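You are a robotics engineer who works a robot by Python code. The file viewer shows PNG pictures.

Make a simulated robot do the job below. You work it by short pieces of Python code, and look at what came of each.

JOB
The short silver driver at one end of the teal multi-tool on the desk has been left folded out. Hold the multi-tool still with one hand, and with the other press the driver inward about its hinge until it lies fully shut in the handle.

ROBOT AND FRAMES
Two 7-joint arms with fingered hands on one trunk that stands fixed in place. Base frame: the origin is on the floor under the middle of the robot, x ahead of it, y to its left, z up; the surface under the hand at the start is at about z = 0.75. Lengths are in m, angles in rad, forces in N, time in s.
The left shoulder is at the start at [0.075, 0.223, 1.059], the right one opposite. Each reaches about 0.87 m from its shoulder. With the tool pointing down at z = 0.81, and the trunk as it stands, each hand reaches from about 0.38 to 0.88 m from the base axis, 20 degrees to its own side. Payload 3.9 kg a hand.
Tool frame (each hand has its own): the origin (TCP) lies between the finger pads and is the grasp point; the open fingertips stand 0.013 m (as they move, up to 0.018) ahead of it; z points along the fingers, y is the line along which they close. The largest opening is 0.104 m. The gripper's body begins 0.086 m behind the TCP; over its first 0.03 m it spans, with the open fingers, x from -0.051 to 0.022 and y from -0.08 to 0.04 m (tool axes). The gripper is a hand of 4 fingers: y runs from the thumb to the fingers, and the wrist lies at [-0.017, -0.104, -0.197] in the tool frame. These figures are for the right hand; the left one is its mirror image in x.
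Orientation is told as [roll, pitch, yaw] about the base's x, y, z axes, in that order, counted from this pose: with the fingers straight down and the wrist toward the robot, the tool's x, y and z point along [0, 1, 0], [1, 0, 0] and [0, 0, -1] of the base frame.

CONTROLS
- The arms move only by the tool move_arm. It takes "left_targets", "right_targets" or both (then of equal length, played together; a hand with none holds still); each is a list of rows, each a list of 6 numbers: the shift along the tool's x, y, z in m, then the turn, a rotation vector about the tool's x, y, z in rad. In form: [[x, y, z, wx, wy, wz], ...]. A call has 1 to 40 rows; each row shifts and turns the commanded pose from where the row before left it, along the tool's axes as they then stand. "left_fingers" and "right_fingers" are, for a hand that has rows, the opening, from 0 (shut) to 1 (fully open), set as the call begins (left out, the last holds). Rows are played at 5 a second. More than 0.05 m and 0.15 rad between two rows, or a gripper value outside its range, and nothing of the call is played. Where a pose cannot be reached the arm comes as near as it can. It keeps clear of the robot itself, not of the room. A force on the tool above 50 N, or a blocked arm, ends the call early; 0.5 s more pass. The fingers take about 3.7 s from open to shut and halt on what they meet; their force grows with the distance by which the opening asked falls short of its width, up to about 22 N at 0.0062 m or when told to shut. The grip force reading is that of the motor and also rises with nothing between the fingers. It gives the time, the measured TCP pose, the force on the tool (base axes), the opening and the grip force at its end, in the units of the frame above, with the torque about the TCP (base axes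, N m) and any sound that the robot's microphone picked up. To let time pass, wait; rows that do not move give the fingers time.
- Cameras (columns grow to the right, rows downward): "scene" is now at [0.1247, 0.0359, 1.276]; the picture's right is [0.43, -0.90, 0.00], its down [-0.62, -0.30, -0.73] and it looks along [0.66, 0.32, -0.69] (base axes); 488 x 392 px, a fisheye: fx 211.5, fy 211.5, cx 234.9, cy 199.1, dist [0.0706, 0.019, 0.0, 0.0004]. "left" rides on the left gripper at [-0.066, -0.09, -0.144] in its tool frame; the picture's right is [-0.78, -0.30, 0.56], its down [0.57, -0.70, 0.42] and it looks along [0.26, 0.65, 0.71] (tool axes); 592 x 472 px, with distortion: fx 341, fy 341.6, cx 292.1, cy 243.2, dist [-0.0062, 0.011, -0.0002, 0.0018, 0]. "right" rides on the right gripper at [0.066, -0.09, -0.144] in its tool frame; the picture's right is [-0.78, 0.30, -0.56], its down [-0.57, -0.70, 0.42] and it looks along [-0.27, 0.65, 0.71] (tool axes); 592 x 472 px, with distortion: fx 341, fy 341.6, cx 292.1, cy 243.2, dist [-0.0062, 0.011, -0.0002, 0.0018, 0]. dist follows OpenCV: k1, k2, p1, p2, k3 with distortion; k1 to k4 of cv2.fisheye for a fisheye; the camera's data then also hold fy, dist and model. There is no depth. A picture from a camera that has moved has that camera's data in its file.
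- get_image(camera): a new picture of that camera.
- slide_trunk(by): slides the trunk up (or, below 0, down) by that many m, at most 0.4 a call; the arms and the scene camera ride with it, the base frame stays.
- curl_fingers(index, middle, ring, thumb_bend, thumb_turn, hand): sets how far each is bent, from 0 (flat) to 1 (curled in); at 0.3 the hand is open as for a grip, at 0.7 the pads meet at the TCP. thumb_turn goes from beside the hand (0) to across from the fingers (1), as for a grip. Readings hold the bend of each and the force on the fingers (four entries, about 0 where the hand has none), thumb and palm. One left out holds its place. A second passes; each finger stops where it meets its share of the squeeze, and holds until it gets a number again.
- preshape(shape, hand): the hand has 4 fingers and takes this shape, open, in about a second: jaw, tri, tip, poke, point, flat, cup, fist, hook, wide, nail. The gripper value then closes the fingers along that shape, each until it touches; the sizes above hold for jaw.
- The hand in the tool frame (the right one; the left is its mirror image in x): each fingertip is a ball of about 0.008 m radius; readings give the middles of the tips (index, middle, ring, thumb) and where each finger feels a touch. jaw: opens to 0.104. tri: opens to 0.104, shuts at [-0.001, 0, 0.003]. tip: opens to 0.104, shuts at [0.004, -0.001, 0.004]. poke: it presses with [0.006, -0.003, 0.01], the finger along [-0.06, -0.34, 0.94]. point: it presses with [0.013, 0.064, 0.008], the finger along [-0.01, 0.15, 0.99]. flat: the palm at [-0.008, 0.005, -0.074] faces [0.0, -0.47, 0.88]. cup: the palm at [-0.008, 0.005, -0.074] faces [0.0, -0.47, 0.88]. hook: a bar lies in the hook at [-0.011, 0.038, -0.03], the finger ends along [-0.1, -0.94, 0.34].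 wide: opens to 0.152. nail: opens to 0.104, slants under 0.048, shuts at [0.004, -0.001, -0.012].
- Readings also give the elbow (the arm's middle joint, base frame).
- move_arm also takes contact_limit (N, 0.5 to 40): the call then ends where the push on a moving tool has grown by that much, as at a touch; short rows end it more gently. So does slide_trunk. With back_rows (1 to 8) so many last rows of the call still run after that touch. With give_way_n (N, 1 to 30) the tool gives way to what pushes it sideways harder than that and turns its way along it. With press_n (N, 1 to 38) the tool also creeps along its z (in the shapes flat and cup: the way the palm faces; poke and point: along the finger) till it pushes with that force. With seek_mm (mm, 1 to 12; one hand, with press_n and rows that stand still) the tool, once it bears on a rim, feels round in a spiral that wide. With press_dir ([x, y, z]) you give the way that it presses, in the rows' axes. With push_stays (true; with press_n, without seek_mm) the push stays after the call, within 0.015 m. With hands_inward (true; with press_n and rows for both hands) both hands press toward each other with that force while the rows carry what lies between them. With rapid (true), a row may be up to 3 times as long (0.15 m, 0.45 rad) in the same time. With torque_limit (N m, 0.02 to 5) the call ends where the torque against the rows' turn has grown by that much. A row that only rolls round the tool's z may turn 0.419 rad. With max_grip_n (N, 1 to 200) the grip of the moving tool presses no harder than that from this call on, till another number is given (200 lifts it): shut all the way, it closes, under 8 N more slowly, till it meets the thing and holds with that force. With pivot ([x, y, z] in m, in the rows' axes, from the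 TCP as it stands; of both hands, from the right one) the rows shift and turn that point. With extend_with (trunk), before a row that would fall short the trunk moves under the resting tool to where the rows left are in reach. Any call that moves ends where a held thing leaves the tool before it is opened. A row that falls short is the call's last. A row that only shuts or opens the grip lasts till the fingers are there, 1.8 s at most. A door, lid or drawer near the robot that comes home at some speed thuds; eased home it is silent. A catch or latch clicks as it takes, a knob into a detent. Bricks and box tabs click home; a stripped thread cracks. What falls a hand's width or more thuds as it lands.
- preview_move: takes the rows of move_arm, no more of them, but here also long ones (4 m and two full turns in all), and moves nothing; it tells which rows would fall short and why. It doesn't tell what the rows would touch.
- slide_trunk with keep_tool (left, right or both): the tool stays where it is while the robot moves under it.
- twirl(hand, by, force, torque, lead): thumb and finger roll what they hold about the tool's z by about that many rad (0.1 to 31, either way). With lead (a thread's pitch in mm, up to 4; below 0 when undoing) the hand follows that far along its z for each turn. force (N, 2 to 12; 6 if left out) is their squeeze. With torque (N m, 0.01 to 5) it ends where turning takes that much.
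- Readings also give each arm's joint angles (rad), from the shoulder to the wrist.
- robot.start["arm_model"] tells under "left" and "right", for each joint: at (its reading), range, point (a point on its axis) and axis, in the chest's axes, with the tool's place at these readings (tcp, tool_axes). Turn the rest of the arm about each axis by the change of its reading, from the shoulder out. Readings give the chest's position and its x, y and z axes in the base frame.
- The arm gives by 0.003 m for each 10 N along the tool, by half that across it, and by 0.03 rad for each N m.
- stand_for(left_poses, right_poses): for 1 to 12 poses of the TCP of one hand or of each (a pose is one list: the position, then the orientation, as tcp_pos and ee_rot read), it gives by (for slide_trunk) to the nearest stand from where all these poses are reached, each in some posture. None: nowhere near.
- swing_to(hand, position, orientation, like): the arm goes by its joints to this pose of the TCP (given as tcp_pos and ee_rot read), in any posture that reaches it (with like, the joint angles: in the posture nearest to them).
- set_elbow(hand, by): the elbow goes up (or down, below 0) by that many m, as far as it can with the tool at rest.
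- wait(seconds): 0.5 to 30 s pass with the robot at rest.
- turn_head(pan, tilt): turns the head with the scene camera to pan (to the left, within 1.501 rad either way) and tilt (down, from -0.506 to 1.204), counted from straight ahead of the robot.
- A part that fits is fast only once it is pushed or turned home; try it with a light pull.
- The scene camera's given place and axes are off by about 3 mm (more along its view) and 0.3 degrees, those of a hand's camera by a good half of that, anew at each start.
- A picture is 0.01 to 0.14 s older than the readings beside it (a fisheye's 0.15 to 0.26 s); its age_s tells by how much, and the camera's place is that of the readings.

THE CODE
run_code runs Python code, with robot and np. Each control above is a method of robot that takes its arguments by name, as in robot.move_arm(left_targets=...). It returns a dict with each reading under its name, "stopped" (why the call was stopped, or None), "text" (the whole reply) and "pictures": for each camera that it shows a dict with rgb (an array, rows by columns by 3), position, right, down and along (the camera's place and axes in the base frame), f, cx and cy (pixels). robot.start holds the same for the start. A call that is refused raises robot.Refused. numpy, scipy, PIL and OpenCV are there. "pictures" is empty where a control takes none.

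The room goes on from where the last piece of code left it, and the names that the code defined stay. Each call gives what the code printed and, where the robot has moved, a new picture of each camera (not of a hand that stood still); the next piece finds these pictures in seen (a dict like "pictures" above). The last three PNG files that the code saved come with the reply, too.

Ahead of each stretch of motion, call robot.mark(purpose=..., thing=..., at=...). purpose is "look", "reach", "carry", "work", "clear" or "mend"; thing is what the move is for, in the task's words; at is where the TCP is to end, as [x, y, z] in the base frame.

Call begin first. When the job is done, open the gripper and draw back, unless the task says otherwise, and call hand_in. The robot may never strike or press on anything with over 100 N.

Request:
begin()

```text
The code runs in /workdir/runs/start0.
t: 0.0
left_tcp_pos: [0.4974, 0.3474, 0.9286]
left_ee_rot: [0.0, -0.001, 0.002]
left_wrist_force: [-0.3, 1.2, -0.1]
left_torque: [0.01, -0.01, 0.0]
left_width: 0.1039
left_grip_force: 0.1
left_shape: jaw
left_bend: [0.3, 0.3, 0.3, 0.3, 0.98]
left_finger forces: [0.0, 0.0, 0.0, 0.1, 0.0, 0.0]
left_fingertips: [[-0.0117, 0.0595, 0.0032], [0.0116, 0.0595, 0.0042], [0.0355, 0.06, 0.0005], [-0.001, -0.0604, 0.001]]
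left_joint angles: [0.243, 0.742, 0.222, 2.3, 0.763, -1.847, 0.401]
left_elbow: [0.1639, 0.4172, 0.8634]
right_tcp_pos: [0.593, -0.1243, 1.0094]
right_ee_rot: [0.0, 0.001, 0.001]
right_wrist_force: [-0.1, 0.3, 0.3]
right_torque: [-0.01, -0.01, 0.0]
right_width: 0.1037
right_grip_force: 0.0
right_shape: jaw
right_bend: [0.3, 0.3, 0.3, 0.3, 0.98]
right_finger forces: [0.1, 0.1, 0.0, 0.0, 0.0, 0.1]
right_fingertips: [[0.0133, 0.0588, 0.0034], [-0.0121, 0.0603, 0.0038], [-0.0348, 0.0585, 0.0003], [0.0001, -0.0589, 0.0012]]
right_joint angles: [0.991, 0.696, -0.475, 1.986, 0.757, -1.894, 0.918]
right_elbow: [0.3309, -0.3527, 0.9758]
trunk travel left (down, up): [-0.511, 0.429]
chest position: [0.0001, 0.0001, 1.0585]
chest axes: [[1.0, -0.0002, -0.0002], [0.0002, 1.0, -0.0001], [0.0002, 0.0001, 1.0]]
head pan, tilt: [0.449, 0.756]
at 0 s; pictures: scene, right, left
```

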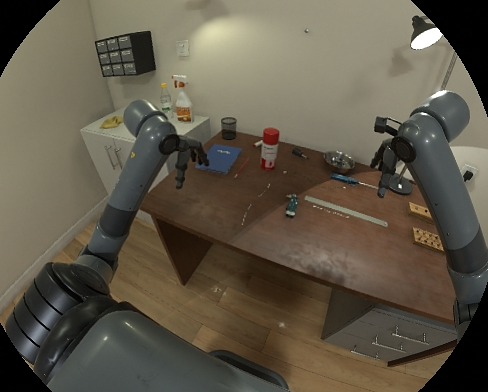

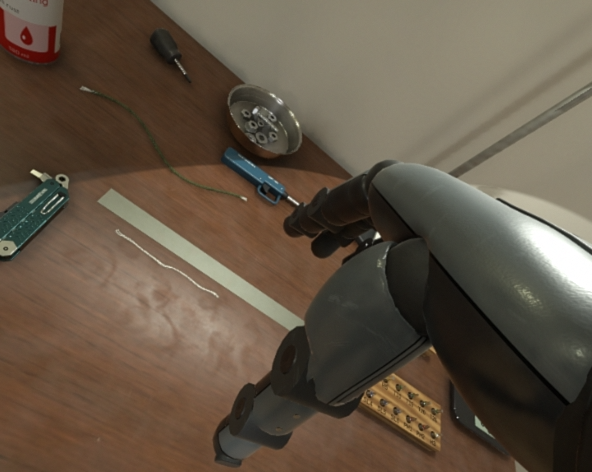

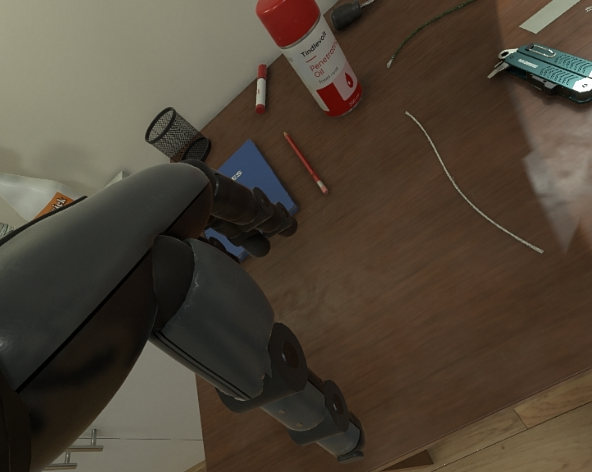

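```python
import cv2
from PIL import Image
S=robot.start
print(S.keys())
for k,p in S['pictures'].items():
    print(k,{a:b for a,b in p.items() if a!='rgb'})
print(S['arm_model'])
def crop(p,x0,y0,x1,y1,s,name):
    im=Image.fromarray(p['rgb'][y0:y1,x0:x1]).resize(((x1-x0)*s,(y1-y0)*s),Image.BICUBIC); im.save(name)
P=S['pictures']
crop(P['scene'],265,180,325,230,14,'a.png')
crop(P['right'],0,155,110,275,8,'b.png')
crop(P['left'],472,20,592,120,8,'c.png')
```

```text
dict_keys(['stopped', 'text', 't', 'left_tcp_pos', 'left_ee_rot', 'left_wrist_force', 'left_torque', 'left_width', 'left_grip_force', 'left_shape', 'left_bend', 'left_finger forces', 'left_fingertips', 'left_joint angles', 'left_elbow', 'right_tcp_pos', 'right_ee_rot', 'right_wrist_force', 'right_torque', 'right_width', 'right_grip_force', 'right_shape', 'right_bend', 'right_finger forces', 'right_fingertips', 'right_joint angles', 'right_elbow', 'trunk travel left (down, up)', 'chest position', 'chest axes', 'head pan, tilt', 'pictures', 'arm_model'])
scene {'position': array([0.1247, 0.0359, 1.276 ]), 'right': array([ 0.4332, -0.9013,  0.    ]), 'down': array([-0.6184, -0.2972, -0.7275]), 'along': array([ 0.6557,  0.3152, -0.6861]), 'f': 211.5, 'cx': 234.9, 'cy': 199.1, 'fy': 211.5, 'dist': array([0.0706, 0.019 , 0.    , 0.0004]), 'model': 'fisheye', 'age_s': 0.21}
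right {'position': array([ 0.5044, -0.0586,  1.1526]), 'right': array([ 0.2963, -0.7758,  0.557 ]), 'down': array([-0.7008, -0.5729, -0.4251]), 'along': array([ 0.6489, -0.2644, -0.7135]), 'f': 341.0, 'cx': 292.1, 'cy': 243.2, 'fy': 341.6, 'dist': array([-0.0062,  0.011 , -0.0002,  0.0018,  0.    ]), 'model': 'radial', 'age_s': 0.024}
left {'position': array([0.4091, 0.2811, 1.074 ]), 'right': array([-0.2968, -0.7753, -0.5575]), 'down': array([-0.7017,  0.5731, -0.4233]), 'along': array([ 0.6477,  0.2655, -0.7141]), 'f': 341.0, 'cx': 292.1, 'cy': 243.2, 'fy': 341.6, 'dist': array([-0.0062,  0.011 , -0.0002,  0.0018,  0.    ]), 'model': 'radial', 'age_s': 0.04}
{'left': {'at': [0.2426, 0.74124, 0.22183, 2.30104, 0.76341, -1.84638, 0.40055], 'range': [[-1.15192, 2.96706], [-0.40143, 2.56563], [-2.56563, 2.56563], [0.03491, 2.51327], [-2.86234, 2.86234], [-2.00713, 2.00713], [-3.00197, 3.00197]], 'point': [[0.0698, 0.1535, 0.0001], [0.0748, 0.2228, 0.0007], [0.0936, 0.2807, -0.0611], [0.1651, 0.4186, -0.1943], [0.2476, 0.3943, -0.1208], [0.3928, 0.364, 0.0676], [0.4259, 0.364, 0.0237]], 'axis': [[0.0001, -0.9553, -0.2956], [0.9707, -0.071, 0.2297], [-0.2174, -0.6675, 0.7122], [0.3137, -0.7387, -0.5966], [-0.5437, 0.3754, -0.7507], [-0.3116, -0.9208, -0.2348], [-0.6019, 0.0001, 0.7985]], 'slides': [False, False, False, False, False, False, False], 'tcp': [0.4973, 0.3472, -0.1289], 'tool_axes': [[0.0002, 1.0, 0.0001], [1.0, -0.0002, 0.0002], [0.0002, 0.0001, -1.0]]}, 'right': {'at': [0.99205, 0.69726, -0.47525, 1.98618, 0.758, -1.89403, 0.91735], 'range': [[-1.15192, 2.96706], [-0.40143, 2.56563], [-2.56563, 2.56563], [0.03491, 2.51327], [-2.86234, 2.86234], [-2.00713, 2.00713], [-3.00197, 3.00197]], 'point': [[0.0698, -0.1536, 0.0001], [0.087, -0.2204, 0.009], [0.154, -0.2654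, -0.0229], [0.3292, -0.3526, -0.0826], [0.3872, -0.2775, -0.0212], [0.4885, -0.1403, 0.1474], [0.5216, -0.1403, 0.1035]], 'axis': [[-0.0001, -0.9554, 0.2955], [-0.5468, -0.2473, -0.7999], [0.772, -0.5186, -0.3674], [-0.0379, -0.6145, 0.788], [0.2689, 0.7532, 0.6003], [0.6342, -0.6076, 0.4782], [0.602, -0.0001, -0.7985]], 'slides': [False, False, False, False, False, False, False], 'tcp': [0.593, -0.1236, -0.0491], 'tool_axes': [[-0.0002, 1.0, -0.0004], [1.0, 0.0002, 0.0002], [0.0002, -0.0004, -1.0]]}}
at 0 s; pictures: a.png, b.png, c.png
```

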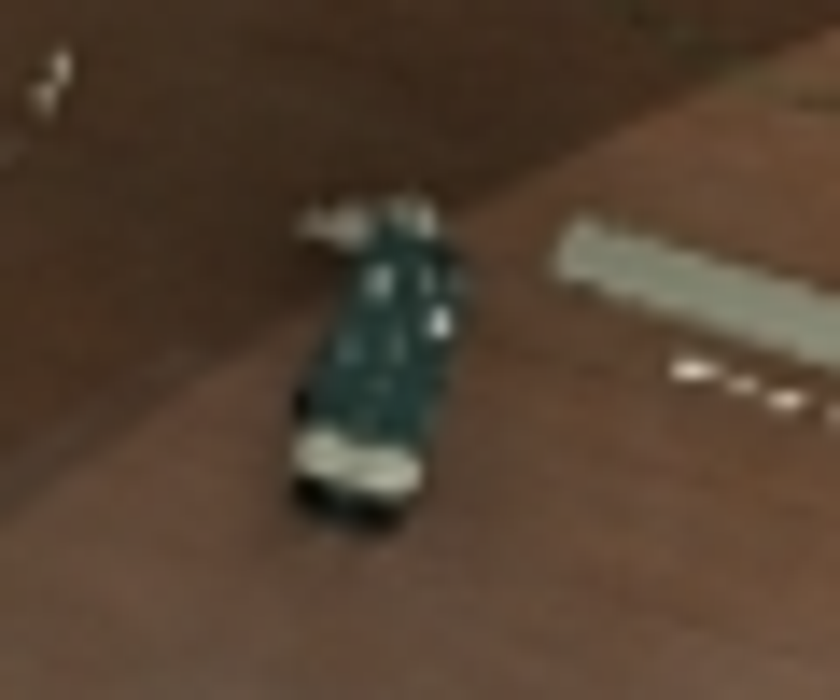

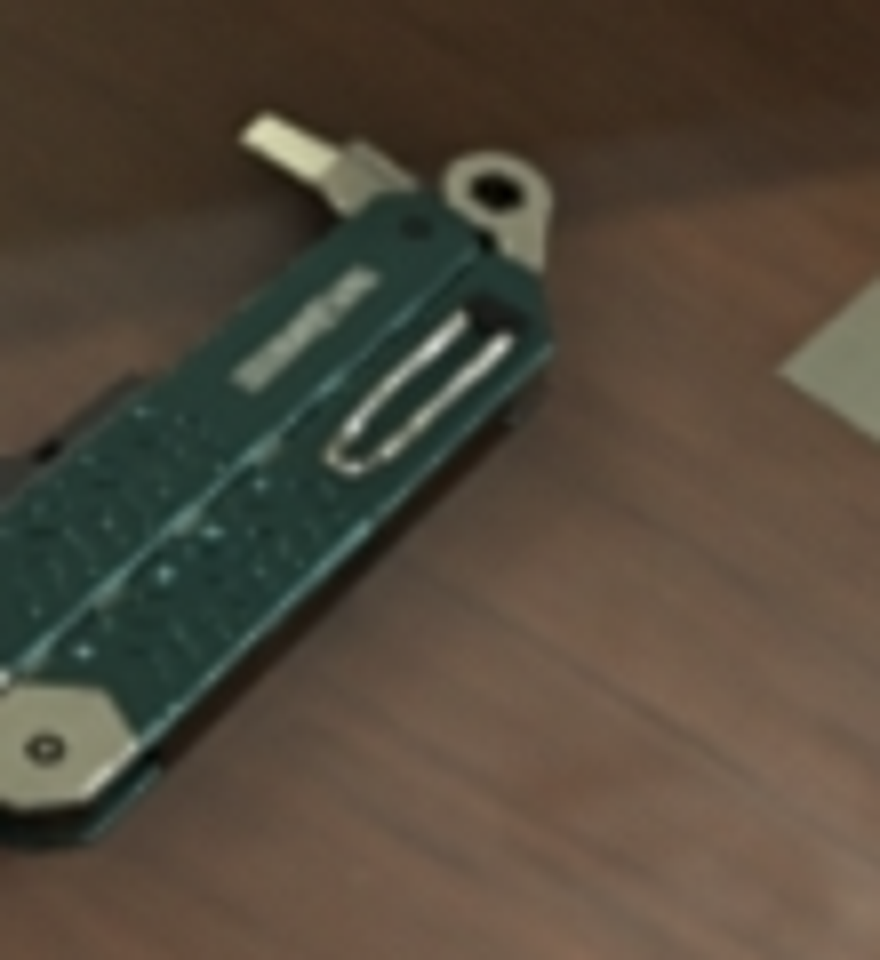

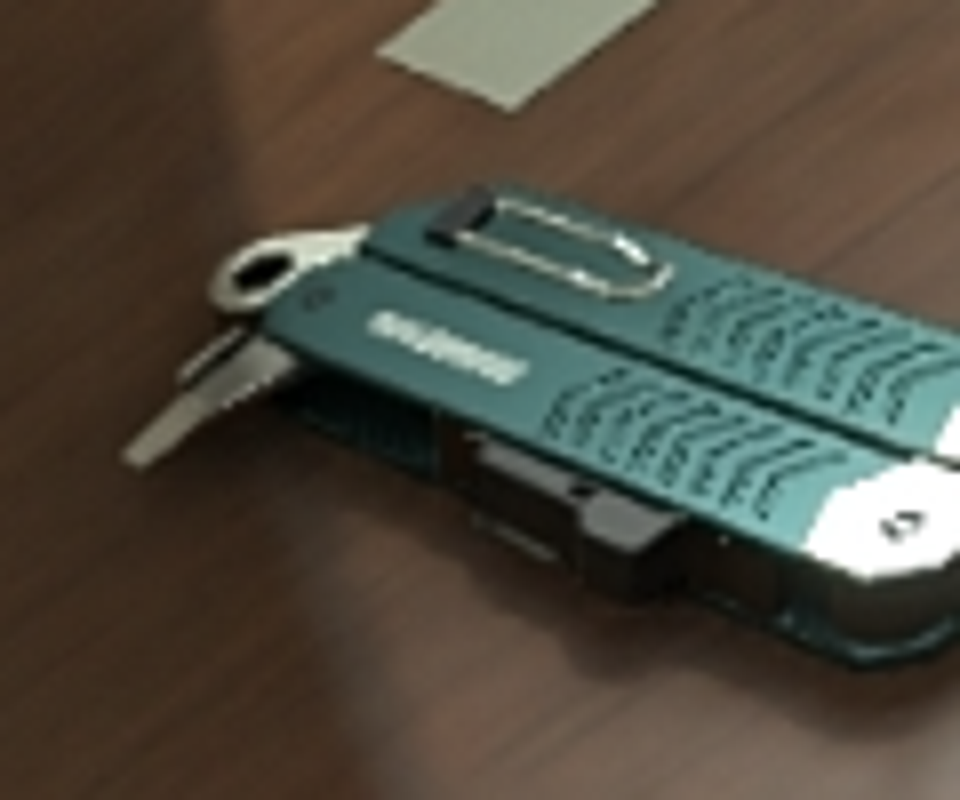

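```python
def K(p): return np.array([[p['f'],0,p['cx']],[0,p['fy'],p['cy']],[0,0,1.]])
def Rc(p): return np.array([p['right'],p['down'],p['along']]).T
def ray(p,u,v):
    pt=np.array([[[u,v]]],float)
    if p['model']=='fisheye': n=cv2.fisheye.undistortPoints(pt,K(p),np.array(p['dist'],float))[0,0]
    else: n=cv2.undistortPoints(pt,K(p),np.array(p['dist'],float))[0,0]
    d=Rc(p)@np.array([n[0],n[1],1.]); return np.array(p['position']),d/np.linalg.norm(d)
def proj(p,X):
    X=np.atleast_2d(np.array(X,float)); Xc=(X-p['position'])@Rc(p)
    if p['model']=='fisheye': return cv2.fisheye.projectPoints(Xc[None],np.zeros(3),np.zeros(3),K(p),np.array(p['dist'],float))[0][0]
    return cv2.projectPoints(Xc,np.zeros(3),np.zeros(3),K(p),np.array(p['dist'],float))[0][:,0]
def tri(obs):
    A=np.zeros((3,3));b=np.zeros(3);rs=[]
    for p,u,v in obs:
        o,d=ray(p,u,v);M=np.eye(3)-np.outer(d,d);A+=M;b+=M@o;rs.append((o,M))
    X=np.linalg.solve(A,b);return X,[float(np.linalg.norm(M@(X-o))) for o,M in rs]
def onz(p,u,v,z):
    o,d=ray(p,u,v);return o+d*(z-o[2])/d[2]
np.set_printoptions(precision=4,suppress=True,linewidth=160)
r=lambda x,y:(P['right'],(x+.5)/8-.5,155+(y+.5)/8-.5)
l=lambda x,y:(P['left'],472+(x+.5)/8-.5,20+(y+.5)/8-.5)
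for n,a,b in [('hinge',(417,227),(316,298)),('ring',(495,191),(260,270)),('tip',(252,125),(131,462)),('ruler c',(778,372),(513,112)),('logo far',(368,274),(372,322)),('logo near',(243,385),(522,373)),('clip end',(335,466),(668,283))]:
    print(n,*tri([r(*a),l(*b)]))
def ortho(p,z,xr,yr,res=0.0002):
    xs=np.arange(xr[1],xr[0],-res);ys=np.arange(yr[1],yr[0],-res)
    X,Y=np.meshgrid(xs,ys,indexing='ij');pts=np.stack([X.ravel(),Y.ravel(),np.full(X.size,z)],1)
    uv=proj(p,pts).reshape(X.shape+(2,)).astype(np.float32)
    im=cv2.remap(p['rgb'],uv[...,0],uv[...,1],cv2.INTER_CUBIC)
    im=np.ascontiguousarray(im)
    for x in np.arange(np.ceil(xr[0]*100)/100,xr[1],0.01):
        i=int(round((xr[1]-x)/res));cv2.putText(im,'%.2f'%x,(0,i+4),0,0.4,(255,255,0),1)
        for y in np.arange(np.ceil(yr[0]*100)/100,yr[1],0.01):
            j=int(round((yr[1]-y)/res));cv2.circle(im,(j,i),1,(255,255,0),-1)
    for y in np.arange(np.ceil(yr[0]*100)/100,yr[1],0.01):
        j=int(round((yr[1]-y)/res));cv2.putText(im,'%.2f'%y,(j-14,12),0,0.4,(255,255,0),1)
    return im
```

```text
hinge [0.7136 0.0848 0.7692] [0.00011835922273122384, 0.00011835922273111058]
ring [0.7263 0.0832 0.767 ] [0.00033988375432353676, 0.00033988375432331857]
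tip [0.7163 0.1099 0.7629] [2.277965631971778e-05, 2.277965631971236e-05]
ruler c [0.7334 0.0437 0.7551] [1.6620822325446994e-05, 1.662082232523287e-05]
logo far [0.7041 0.0842 0.7688] [0.00024880182814417513, 0.0002488018281441665]
logo near [0.6809 0.0825 0.7696] [8.360625010607219e-05, 8.36062501059343e-05]
clip end [0.6773 0.0674 0.7713] [7.485175485960444e-06, 7.485175485905953e-06]
at 0 s; pictures: none, as the robot has not moved
```

```python
def avg(cam,n=6):
    ps=[robot.get_image(camera=cam)['pictures'][cam] for _ in range(n)]
    p=dict(ps[0]);p['rgb']=np.mean([q['rgb'] for q in ps],0).round().astype(np.uint8);return p
P0={c:avg(c) for c in ['scene','left','right']}
a=ortho(P0['right'],0.769,(0.60,0.75),(0.03,0.13));b=ortho(P0['left'],0.769,(0.60,0.75),(0.03,0.13));c=ortho(P0['scene'],0.769,(0.60,0.75),(0.03,0.13))
Image.fromarray(np.hstack([a,b,c])).save('a.png')
Image.fromarray(P0['scene']['rgb'][100:330,130:470]).resize((1360,920),Image.BICUBIC).save('b.png')
g=dict(P0['left']);g['rgb']=(255*(g['rgb']/255.)**0.55).astype(np.uint8)
crop(g,480,35,592,110,12,'c.png')
```

```text
at 0 s; pictures: a.png, b.png, c.png
```

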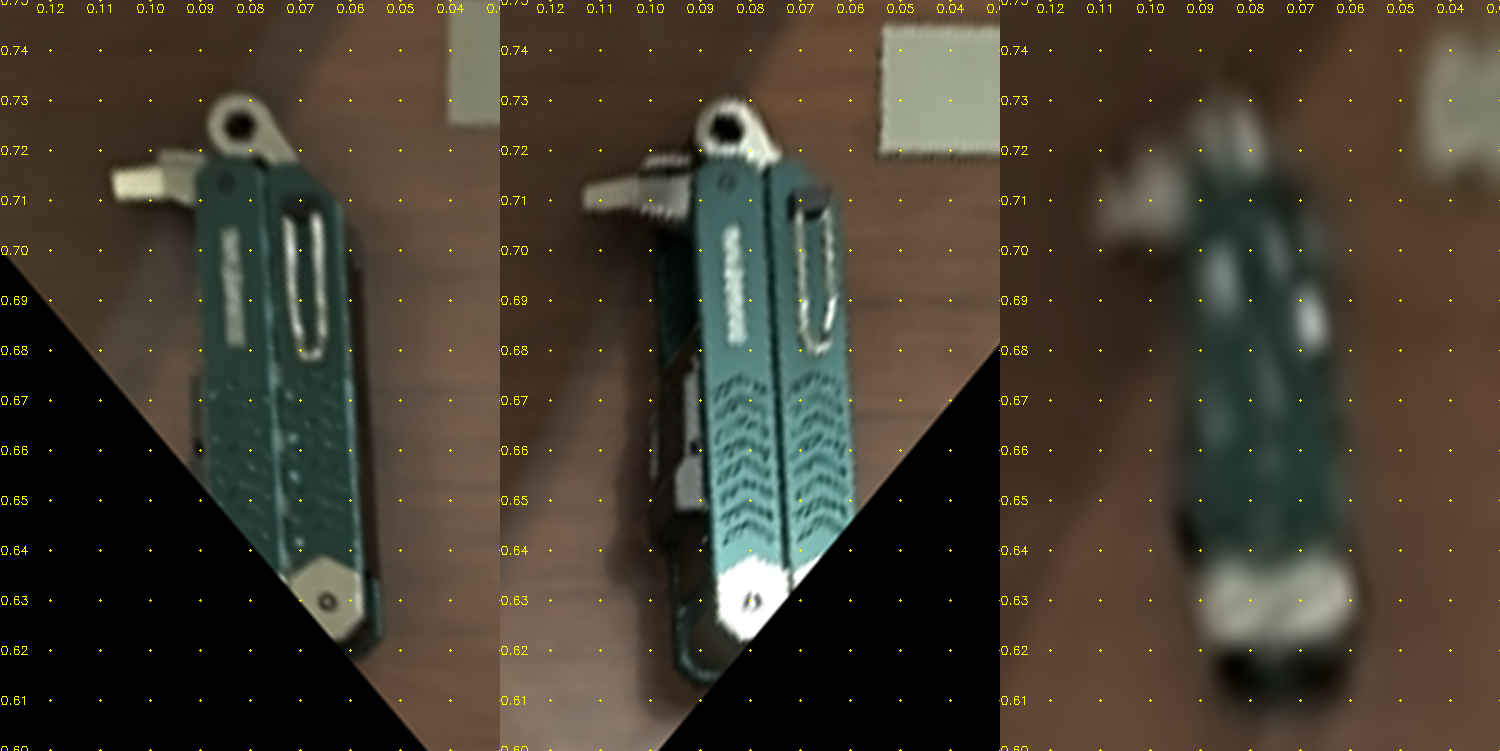

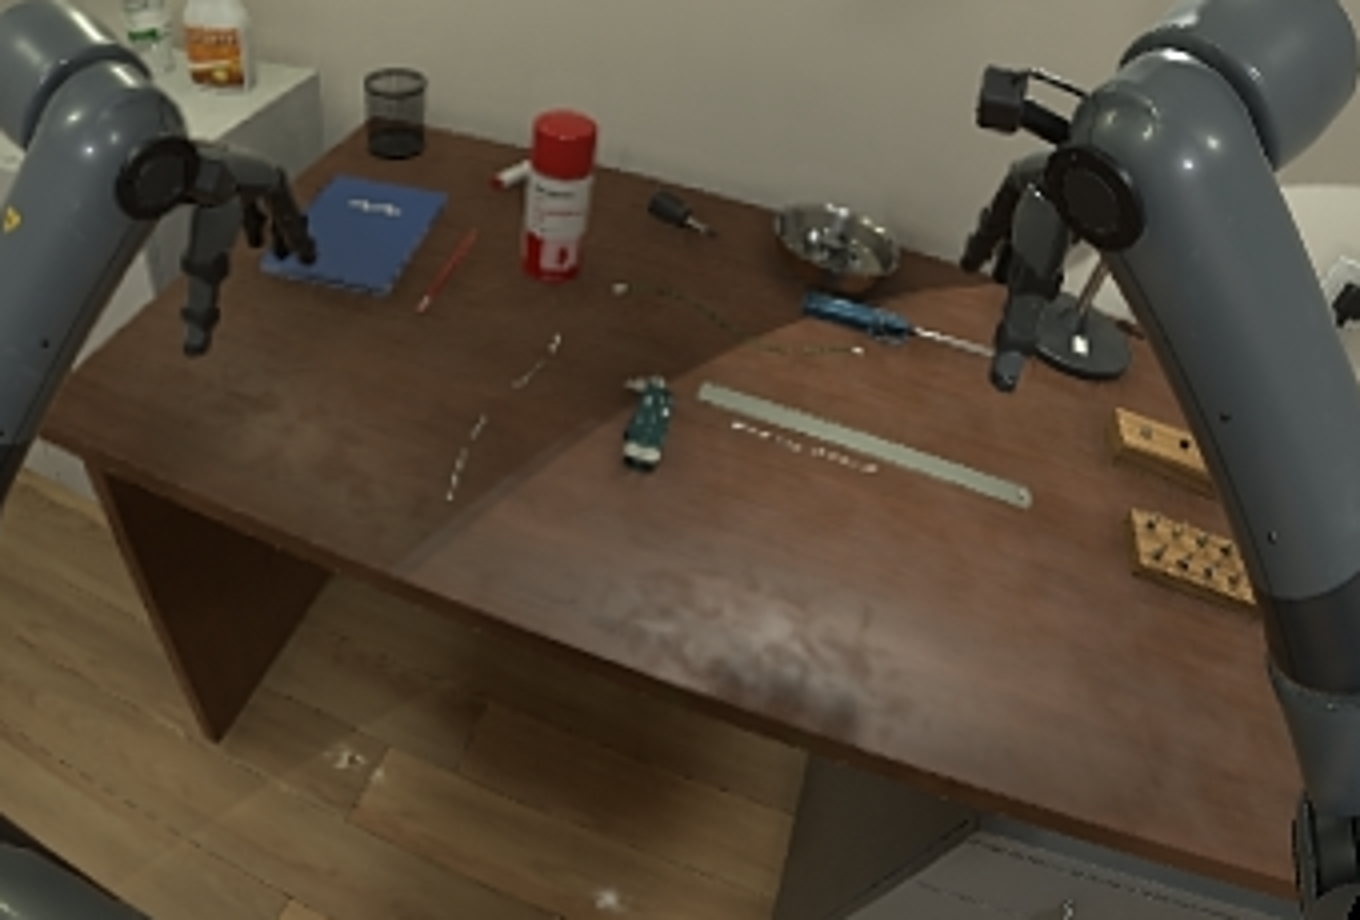

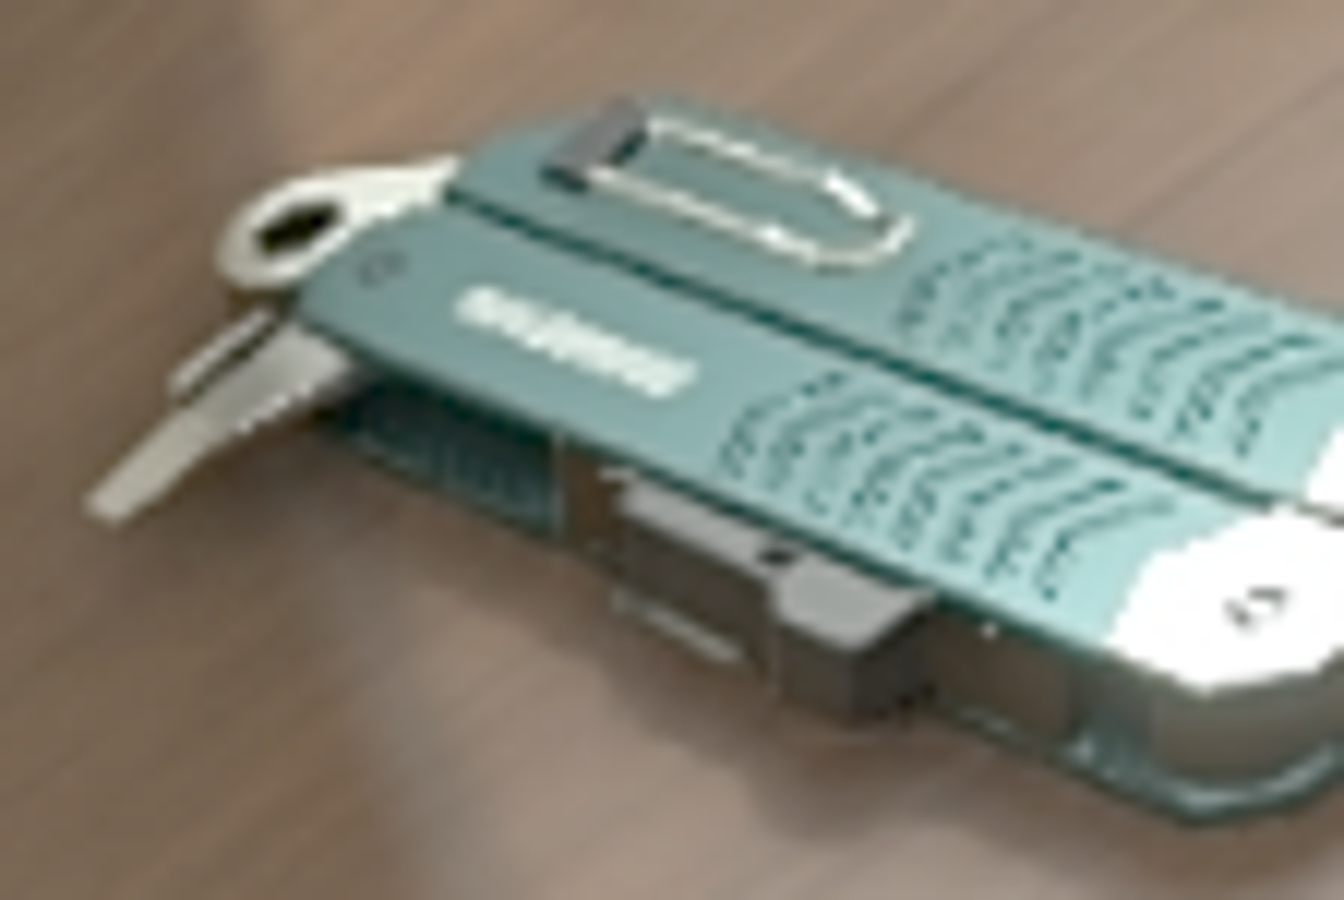

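```python
from scipy.spatial.transform import Rotation as Rot, Slerp
R0=np.array([[0,1,0],[1,0,0],[0,0,-1.]]).T
def RR(rpy): return Rot.from_euler('xyz',rpy).as_matrix()@R0
def rpy(R): return Rot.from_matrix(R@R0.T).as_euler('xyz')
def pose(s,h): return np.array(s[h+'_tcp_pos']),RR(s[h+'_ee_rot'])
def rows(p,R,poses):
    out=[]
    for q,Q in poses:
        out.append([float(v) for v in np.r_[R.T@(q-p),Rot.from_matrix(R.T@Q).as_rotvec()]]);p,R=q,Q
    return out
def path(p,R,q,Q,n,ctrl=None,ease=True):
    sl=Slerp([0,1],Rot.from_matrix([R,Q]));out=[]
    for i in range(1,n+1):
        t=i/n
        if ease: t=0.5*t+0.5*(3*t*t-2*t**3)
        x=p+(q-p)*t if ctrl is None else (1-t)**2*p+2*t*(1-t)*np.array(ctrl)+t*t*q
        out.append((x,sl(min(t,1)).as_matrix()))
    return out
print('rib end',*tri([r(355,145),l(180,378)]))
print('ruler far c',*tri([(P['right'],111,188.5),l(377,52)]))
print('can base',onz(P['left'],343,104,0.754),onz(P['right'],33,55,0.754),onz(P['scene'],268,166,0.754))
print('string',onz(P['left'],407,112,0.754),onz(P['left'],542,251,0.754),onz(P['right'],117,231,0.754))
st=S
QR=RR([0,0,np.radians(93.5)]);qR=np.array([0.638,0.073,0.805])
QL=RR([0,0,np.radians(-60)]);tipL=np.array([-0.013,0.063,0.0]);qL=np.array([0.730,0.135,0.815])-QL@tipL
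pr,Rr=pose(st,'right');pl,Rl=pose(st,'left')
rr=rows(pr,Rr,path(pr,Rr,qR,QR,16,ctrl=[0.63,0.05,0.93]));rl=rows(pl,Rl,path(pl,Rl,qL,QL,16,ctrl=[0.66,0.24,0.89]))
print(qL)
print(robot.preview_move(left_targets=rl,right_targets=rr)['text'])
for yaw in (-55,-60,-65,-70):
    Q=RR([0,0,np.radians(yaw)])
    ps=[(np.array(t)-Q@tipL,Q) for t in ([0.73,0.135,0.815],[0.734,0.107,0.764],[0.71,0.107,0.764],[0.701,0.098,0.764])]
    g=np.array([0.638,0.073,0.767])
    print(yaw,robot.preview_move(left_targets=rows(pl,Rl,ps),right_targets=rows(pr,Rr,[(qR,QR)]+[(g,QR)]*3))['text'])
```

```text
rib end [0.7208 0.0992 0.7656] [4.1055399003750496e-05, 4.1055399003653033e-05]
ruler far c [0.7591 0.0432 0.7555] [0.0002928328490518602, 0.00029283284905181494]
can base [0.8647 0.2383 0.754 ] [0.8614 0.2244 0.754 ] [0.8769 0.2366 0.754 ]
string [0.7629 0.1879 0.754 ] [0.5265 0.1998 0.754 ] [0.7153 0.0045 0.754 ]
[0.7098 0.1961 0.815 ]
every row is in reach
left fingertips at the last pose, as now bent (base frame): [[0.728, 0.138, 0.813], [0.749, 0.149, 0.812], [0.77, 0.161, 0.816], [0.679, 0.248, 0.815]]
right fingertips at the last pose, as now bent (base frame): [[0.623, 0.132, 0.802], [0.646, 0.134, 0.801], [0.67, 0.135, 0.805], [0.642, 0.014, 0.804]]
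-55 every row is in reach
left fingertips at the last pose, as now bent (base frame): [[0.699, 0.101, 0.762], [0.718, 0.114, 0.761], [0.738, 0.127, 0.765], [0.641, 0.206, 0.764]]
right fingertips at the last pose, as now bent (base frame): [[0.623, 0.132, 0.764], [0.646, 0.134, 0.763], [0.67, 0.135, 0.767], [0.642, 0.014, 0.766]]
-60 every row is in reach
left fingertips at the last pose, as now bent (base frame): [[0.699, 0.101, 0.762], [0.72, 0.112, 0.761], [0.74, 0.124, 0.765], [0.65, 0.211, 0.764]]
right fingertips at the last pose, as now bent (base frame): [[0.623, 0.132, 0.764], [0.646, 0.134, 0.763], [0.67, 0.135, 0.767], [0.642, 0.014, 0.766]]
-65 every row is in reach
left fingertips at the last pose, as now bent (base frame): [[0.699, 0.101, 0.762], [0.721, 0.11, 0.761], [0.743, 0.12, 0.765], [0.66, 0.214, 0.764]]
right fingertips at the last pose, as now bent (base frame): [[0.623, 0.132, 0.764], [0.646, 0.134, 0.763], [0.67, 0.135, 0.767], [0.642, 0.014, 0.766]]
-70 every row is in reach
left fingertips at the last pose, as now bent (base frame): [[0.7, 0.101, 0.762], [0.722, 0.108, 0.761], [0.745, 0.117, 0.765], [0.671, 0.217, 0.764]]
right fingertips at the last pose, as now bent (base frame): [[0.623, 0.132, 0.764], [0.646, 0.134, 0.763], [0.67, 0.135, 0.767], [0.642, 0.014, 0.766]]
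at 0 s; pictures: scene
```

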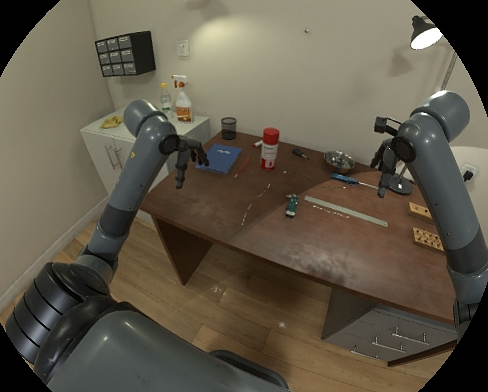

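```python
QL=RR([0,0,np.radians(-65)]);qL=np.array([0.735,0.135,0.815])-QL@tipL
qR=np.array([0.638,0.073,0.805])
robot.mark(purpose='reach',thing='teal multi-tool',at=qR.tolist())
st=robot.preshape(shape='tri',hand='right')
st=robot.preshape(shape='point',hand='left')
pr,Rr=pose(st,'right');pl,Rl=pose(st,'left')
rr=rows(pr,Rr,path(pr,Rr,qR,QR,16,ctrl=[0.63,0.05,0.93]));rl=rows(pl,Rl,path(pl,Rl,qL,QL,16,ctrl=[0.68,0.27,0.89]))
st=robot.move_arm(left_targets=rl,right_targets=rr,right_fingers=0.52)
print(st['text'])
```

```text
t: 6.2
left_tcp_pos: [0.7206, 0.1968, 0.8144]
left_ee_rot: [0.007, -0.001, -1.137]
left_wrist_force: [0.6, 0.3, -0.1]
left_torque: [0.0, -0.03, -0.04]
left_width: 0.0001
left_grip_force: 0.1
left_shape: point
left_bend: [0.29, 1.0, 1.0, 0.99, 0.87]
left_finger forces: [0.0, 0.1, 0.0, 0.1, 0.0, 0.1]
left_fingertips: [[-0.0115, 0.06, 0.0016], [0.0108, -0.0066, -0.0555], [0.0305, -0.0101, -0.0623], [-0.019, 0.0305, -0.0268]]
left_joint angles: [1.005, 0.529, -0.333, 0.993, 1.225, -1.435, -0.843]
left_elbow: [0.3441, 0.3136, 0.9596]
right_tcp_pos: [0.6378, 0.0733, 0.8025]
right_ee_rot: [-0.002, -0.001, 1.634]
right_wrist_force: [0.2, 0.3, -1.2]
right_torque: [0.03, -0.01, -0.01]
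right_width: 0.054
right_grip_force: 0.0
right_shape: tri
right_bend: [0.49, 0.49, 0.95, 0.5, 1.0]
right_finger forces: [0.0, 0.1, 0.0, 0.0, 0.0, 0.0]
right_fingertips: [[0.0105, 0.0346, 0.0036], [-0.0112, 0.0349, 0.0022], [-0.0298, -0.0069, -0.0538], [-0.0002, -0.0354, 0.0037]]
right_joint angles: [1.162, 0.253, -0.716, 1.049, 1.415, -1.356, -0.852]
right_elbow: [0.3633, -0.2185, 0.9708]
left joints allow a turn about the tool's z of: [0.175, -2.094]
right joints allow a turn about the tool's z of: [2.793, -0.349]
trunk travel left (down, up): [-0.511, 0.429]
chest position: [0.0, 0.0002, 1.0585]
chest axes: [[1.0, 0.0, -0.0001], [0.0, 1.0, -0.0002], [0.0001, 0.0002, 1.0]]
head pan, tilt: [0.449, 0.756]
at 6 s; pictures: scene, right, left
```

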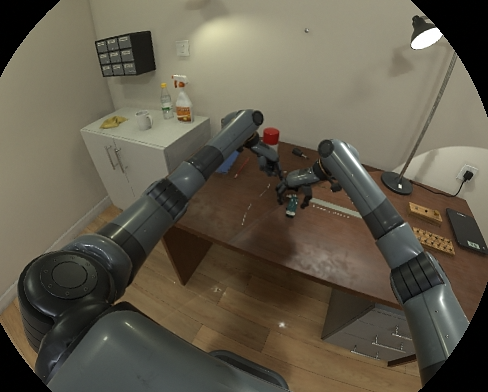

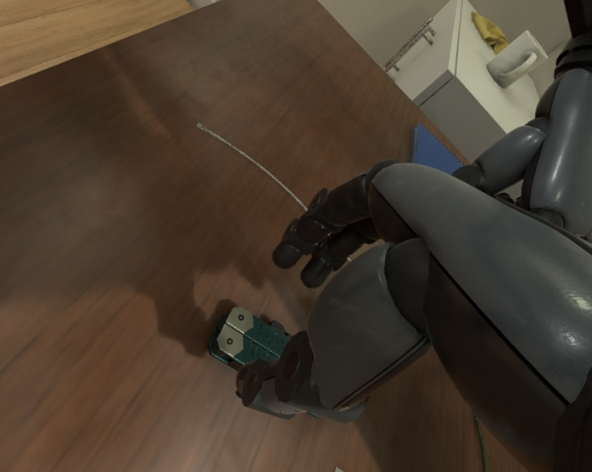

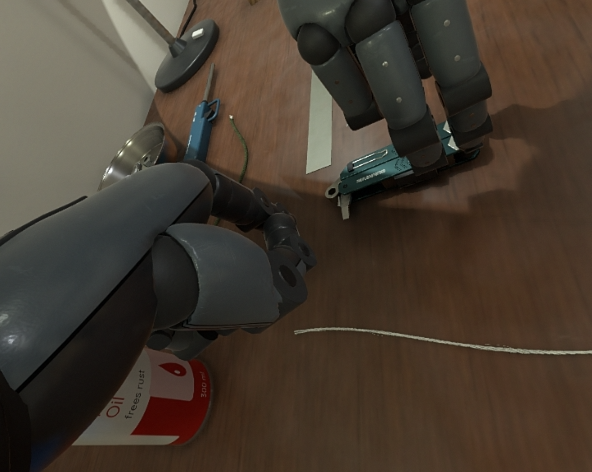

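```python
P1={c:avg(c) for c in ['scene','left','right']}
def gam(p,g=0.6):
    q=dict(p);q['rgb']=(255*(p['rgb']/255.)**g).astype(np.uint8);return q
crop(gam(P1['left']),295,130,415,230,10,'a.png')
crop(gam(P1['right']),195,230,345,400,6,'b.png')
crop(gam(P1['scene']),230,110,360,230,8,'c.png')
for h in ('left','right'):
    p,R=pose(st,h);T=np.array(st[h+'_fingertips'])@R.T+p
    print(h,T,proj(P1['left'],T),proj(P1['right'],T))
```

```text
left [[0.7354 0.1375 0.8128]
 [0.7272 0.2072 0.87  ]
 [0.7436 0.2187 0.8769]
 [0.716  0.1611 0.8411]] [[283.2216 224.3822]
 [205.8503 300.9197]
 [159.4812 328.812 ]
 [278.8382 228.4307]] [[435.0937 313.7967]
 [503.7032 205.2612]
 [526.3178 205.5973]
 [454.5853 257.0848]]
right [[0.6251 0.1072 0.7989]
 [0.6468 0.1088 0.8004]
 [0.6679 0.0682 0.8564]
 [0.6402 0.038  0.7988]] [[469.4227 135.8216]
 [427.365  151.255 ]
 [347.8892  44.4531]
 [424.307   67.9602]] [[288.1673 254.8908]
 [317.5245 273.8481]
 [407.3211 325.1695]
 [260.5683 376.5418]]
at 6 s; pictures: a.png, b.png, c.png
```

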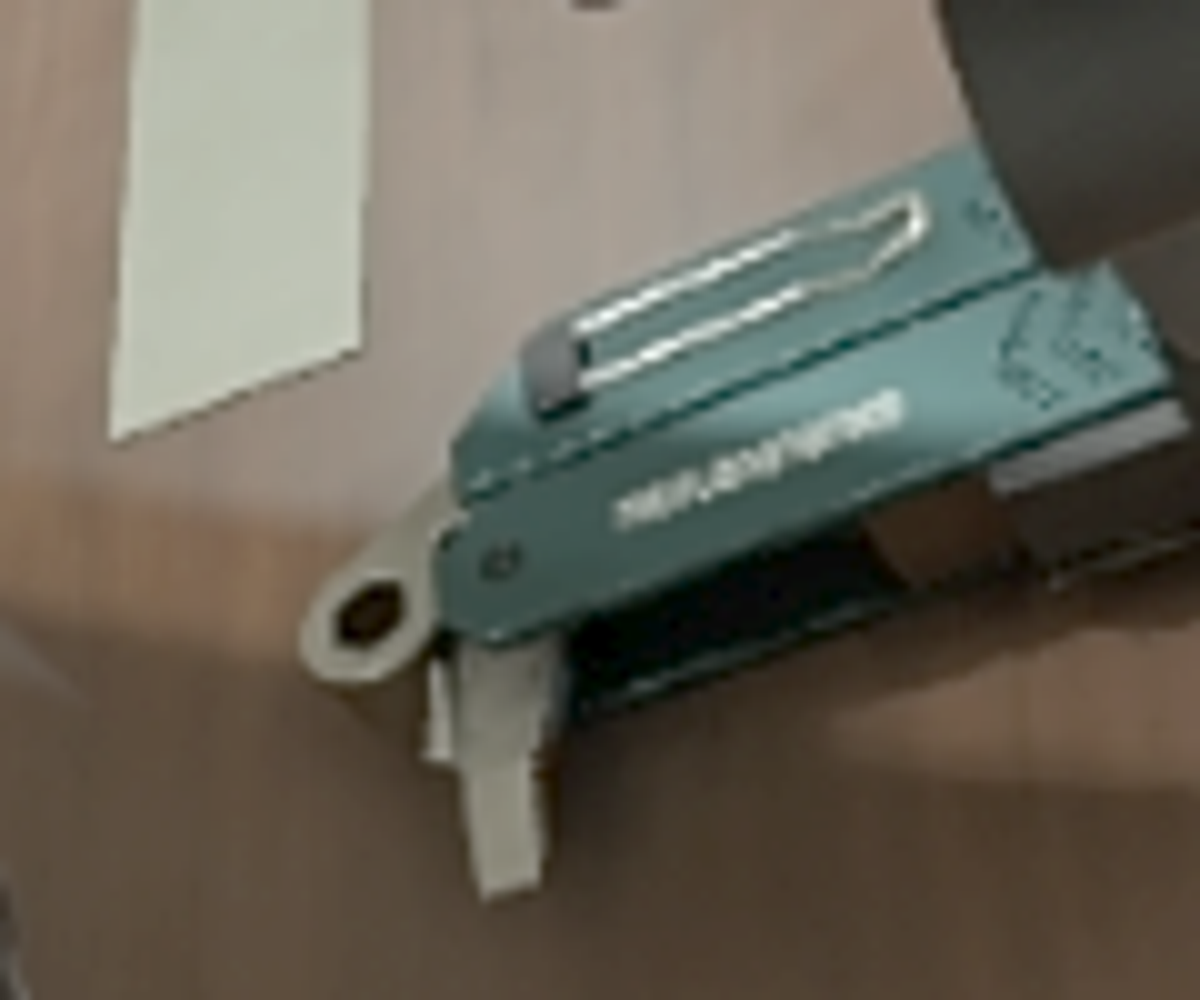

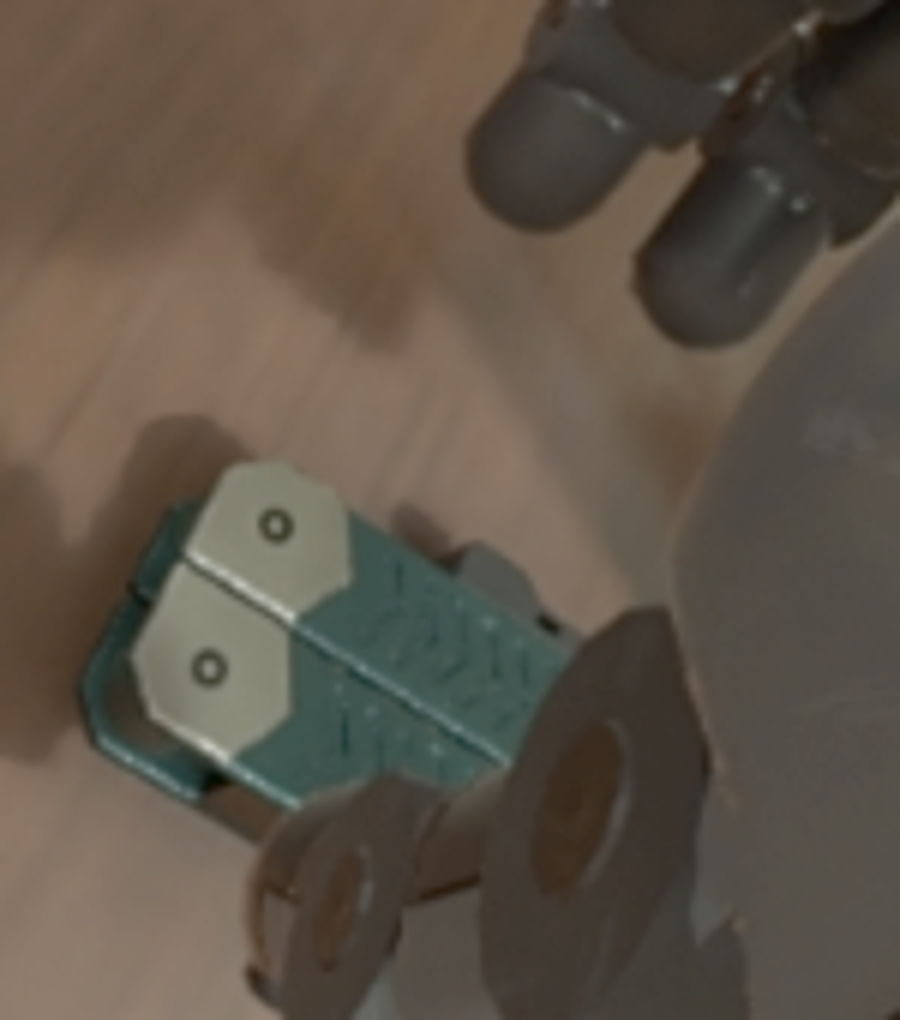

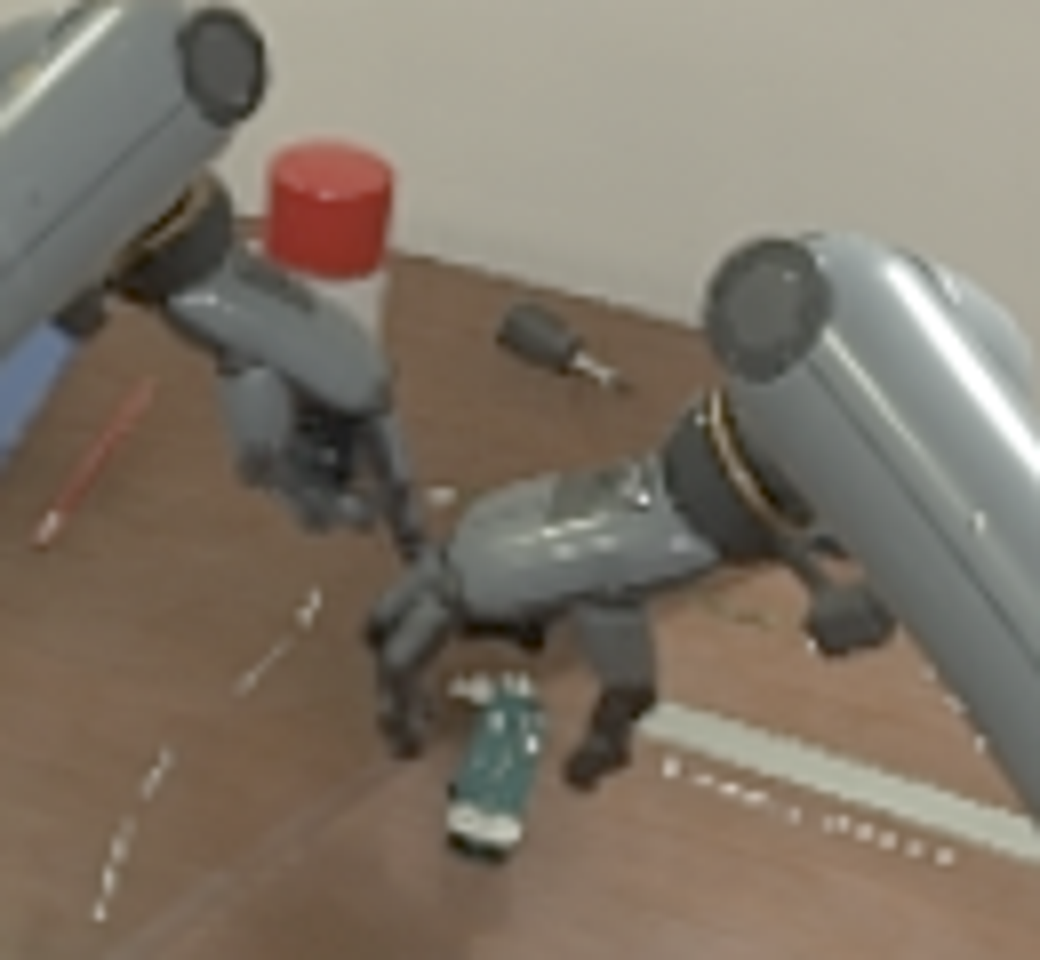

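```python
l1=lambda x,y:(P1['left'],295+(x+.5)/10-.5,130+(y+.5)/10-.5)
r1=lambda x,y:(P1['right'],195+(x+.5)/6-.5,230+(y+.5)/6-.5)
OBS={'hinge':[r(417,227),l(316,298),l1(501,561)],'ring':[r(495,191),l(260,270),l1(369,613)],
'tipA':[r(240,138),l(140,470),l1(541,887)],'tipB':[r(266,112),l(120,459),l1(483,899)],
'rulerA':[r(778,372),l(513,112),l1(361,346)],'rulerB':[(P['right'],111,188.5),l(377,52),l1(110,441)],
'rib':[r(358,143),l(178,378),l1(424,760)],
'pinL':[l(901,524),r1(276,525)],'pinR':[r(45,748),r1(210,668)]}
for k,o in OBS.items():
    X,e=tri(o);print(k,X,np.array(e))
a=ortho(gam(P1['left']),0.769,(0.61,0.75),(0.04,0.13));b=ortho(gam(P1['left']),0.764,(0.61,0.75),(0.04,0.13));c=ortho(gam(P1['right']),0.769,(0.61,0.75),(0.04,0.13))
Image.fromarray(np.hstack([a,b,c])).save('a.png')
crop(gam(P1['left']),230,0,520,330,4,'b.png')
```

```text
hinge [0.7138 0.0849 0.7687] [0.     0.0004 0.0004]
ring [0.7265 0.0834 0.7664] [0.0002 0.0006 0.0005]
tipA [0.7145 0.1101 0.7617] [0.0002 0.0007 0.0006]
tipB [0.719  0.1103 0.7622] [0.0005 0.0004 0.0004]
rulerA [0.7337 0.0438 0.7545] [0.0001 0.0004 0.0004]
rulerB [0.7597 0.0433 0.7546] [0.0003 0.0007 0.0005]
rib [0.7215 0.0991 0.7654] [0.0001 0.0002 0.0003]
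pinL [0.63   0.0763 0.7643] [0.0027 0.0027]
pinR [0.6427 0.0787 0.7219] [0.0024 0.0024]
at 6 s; pictures: a.png, b.png
```

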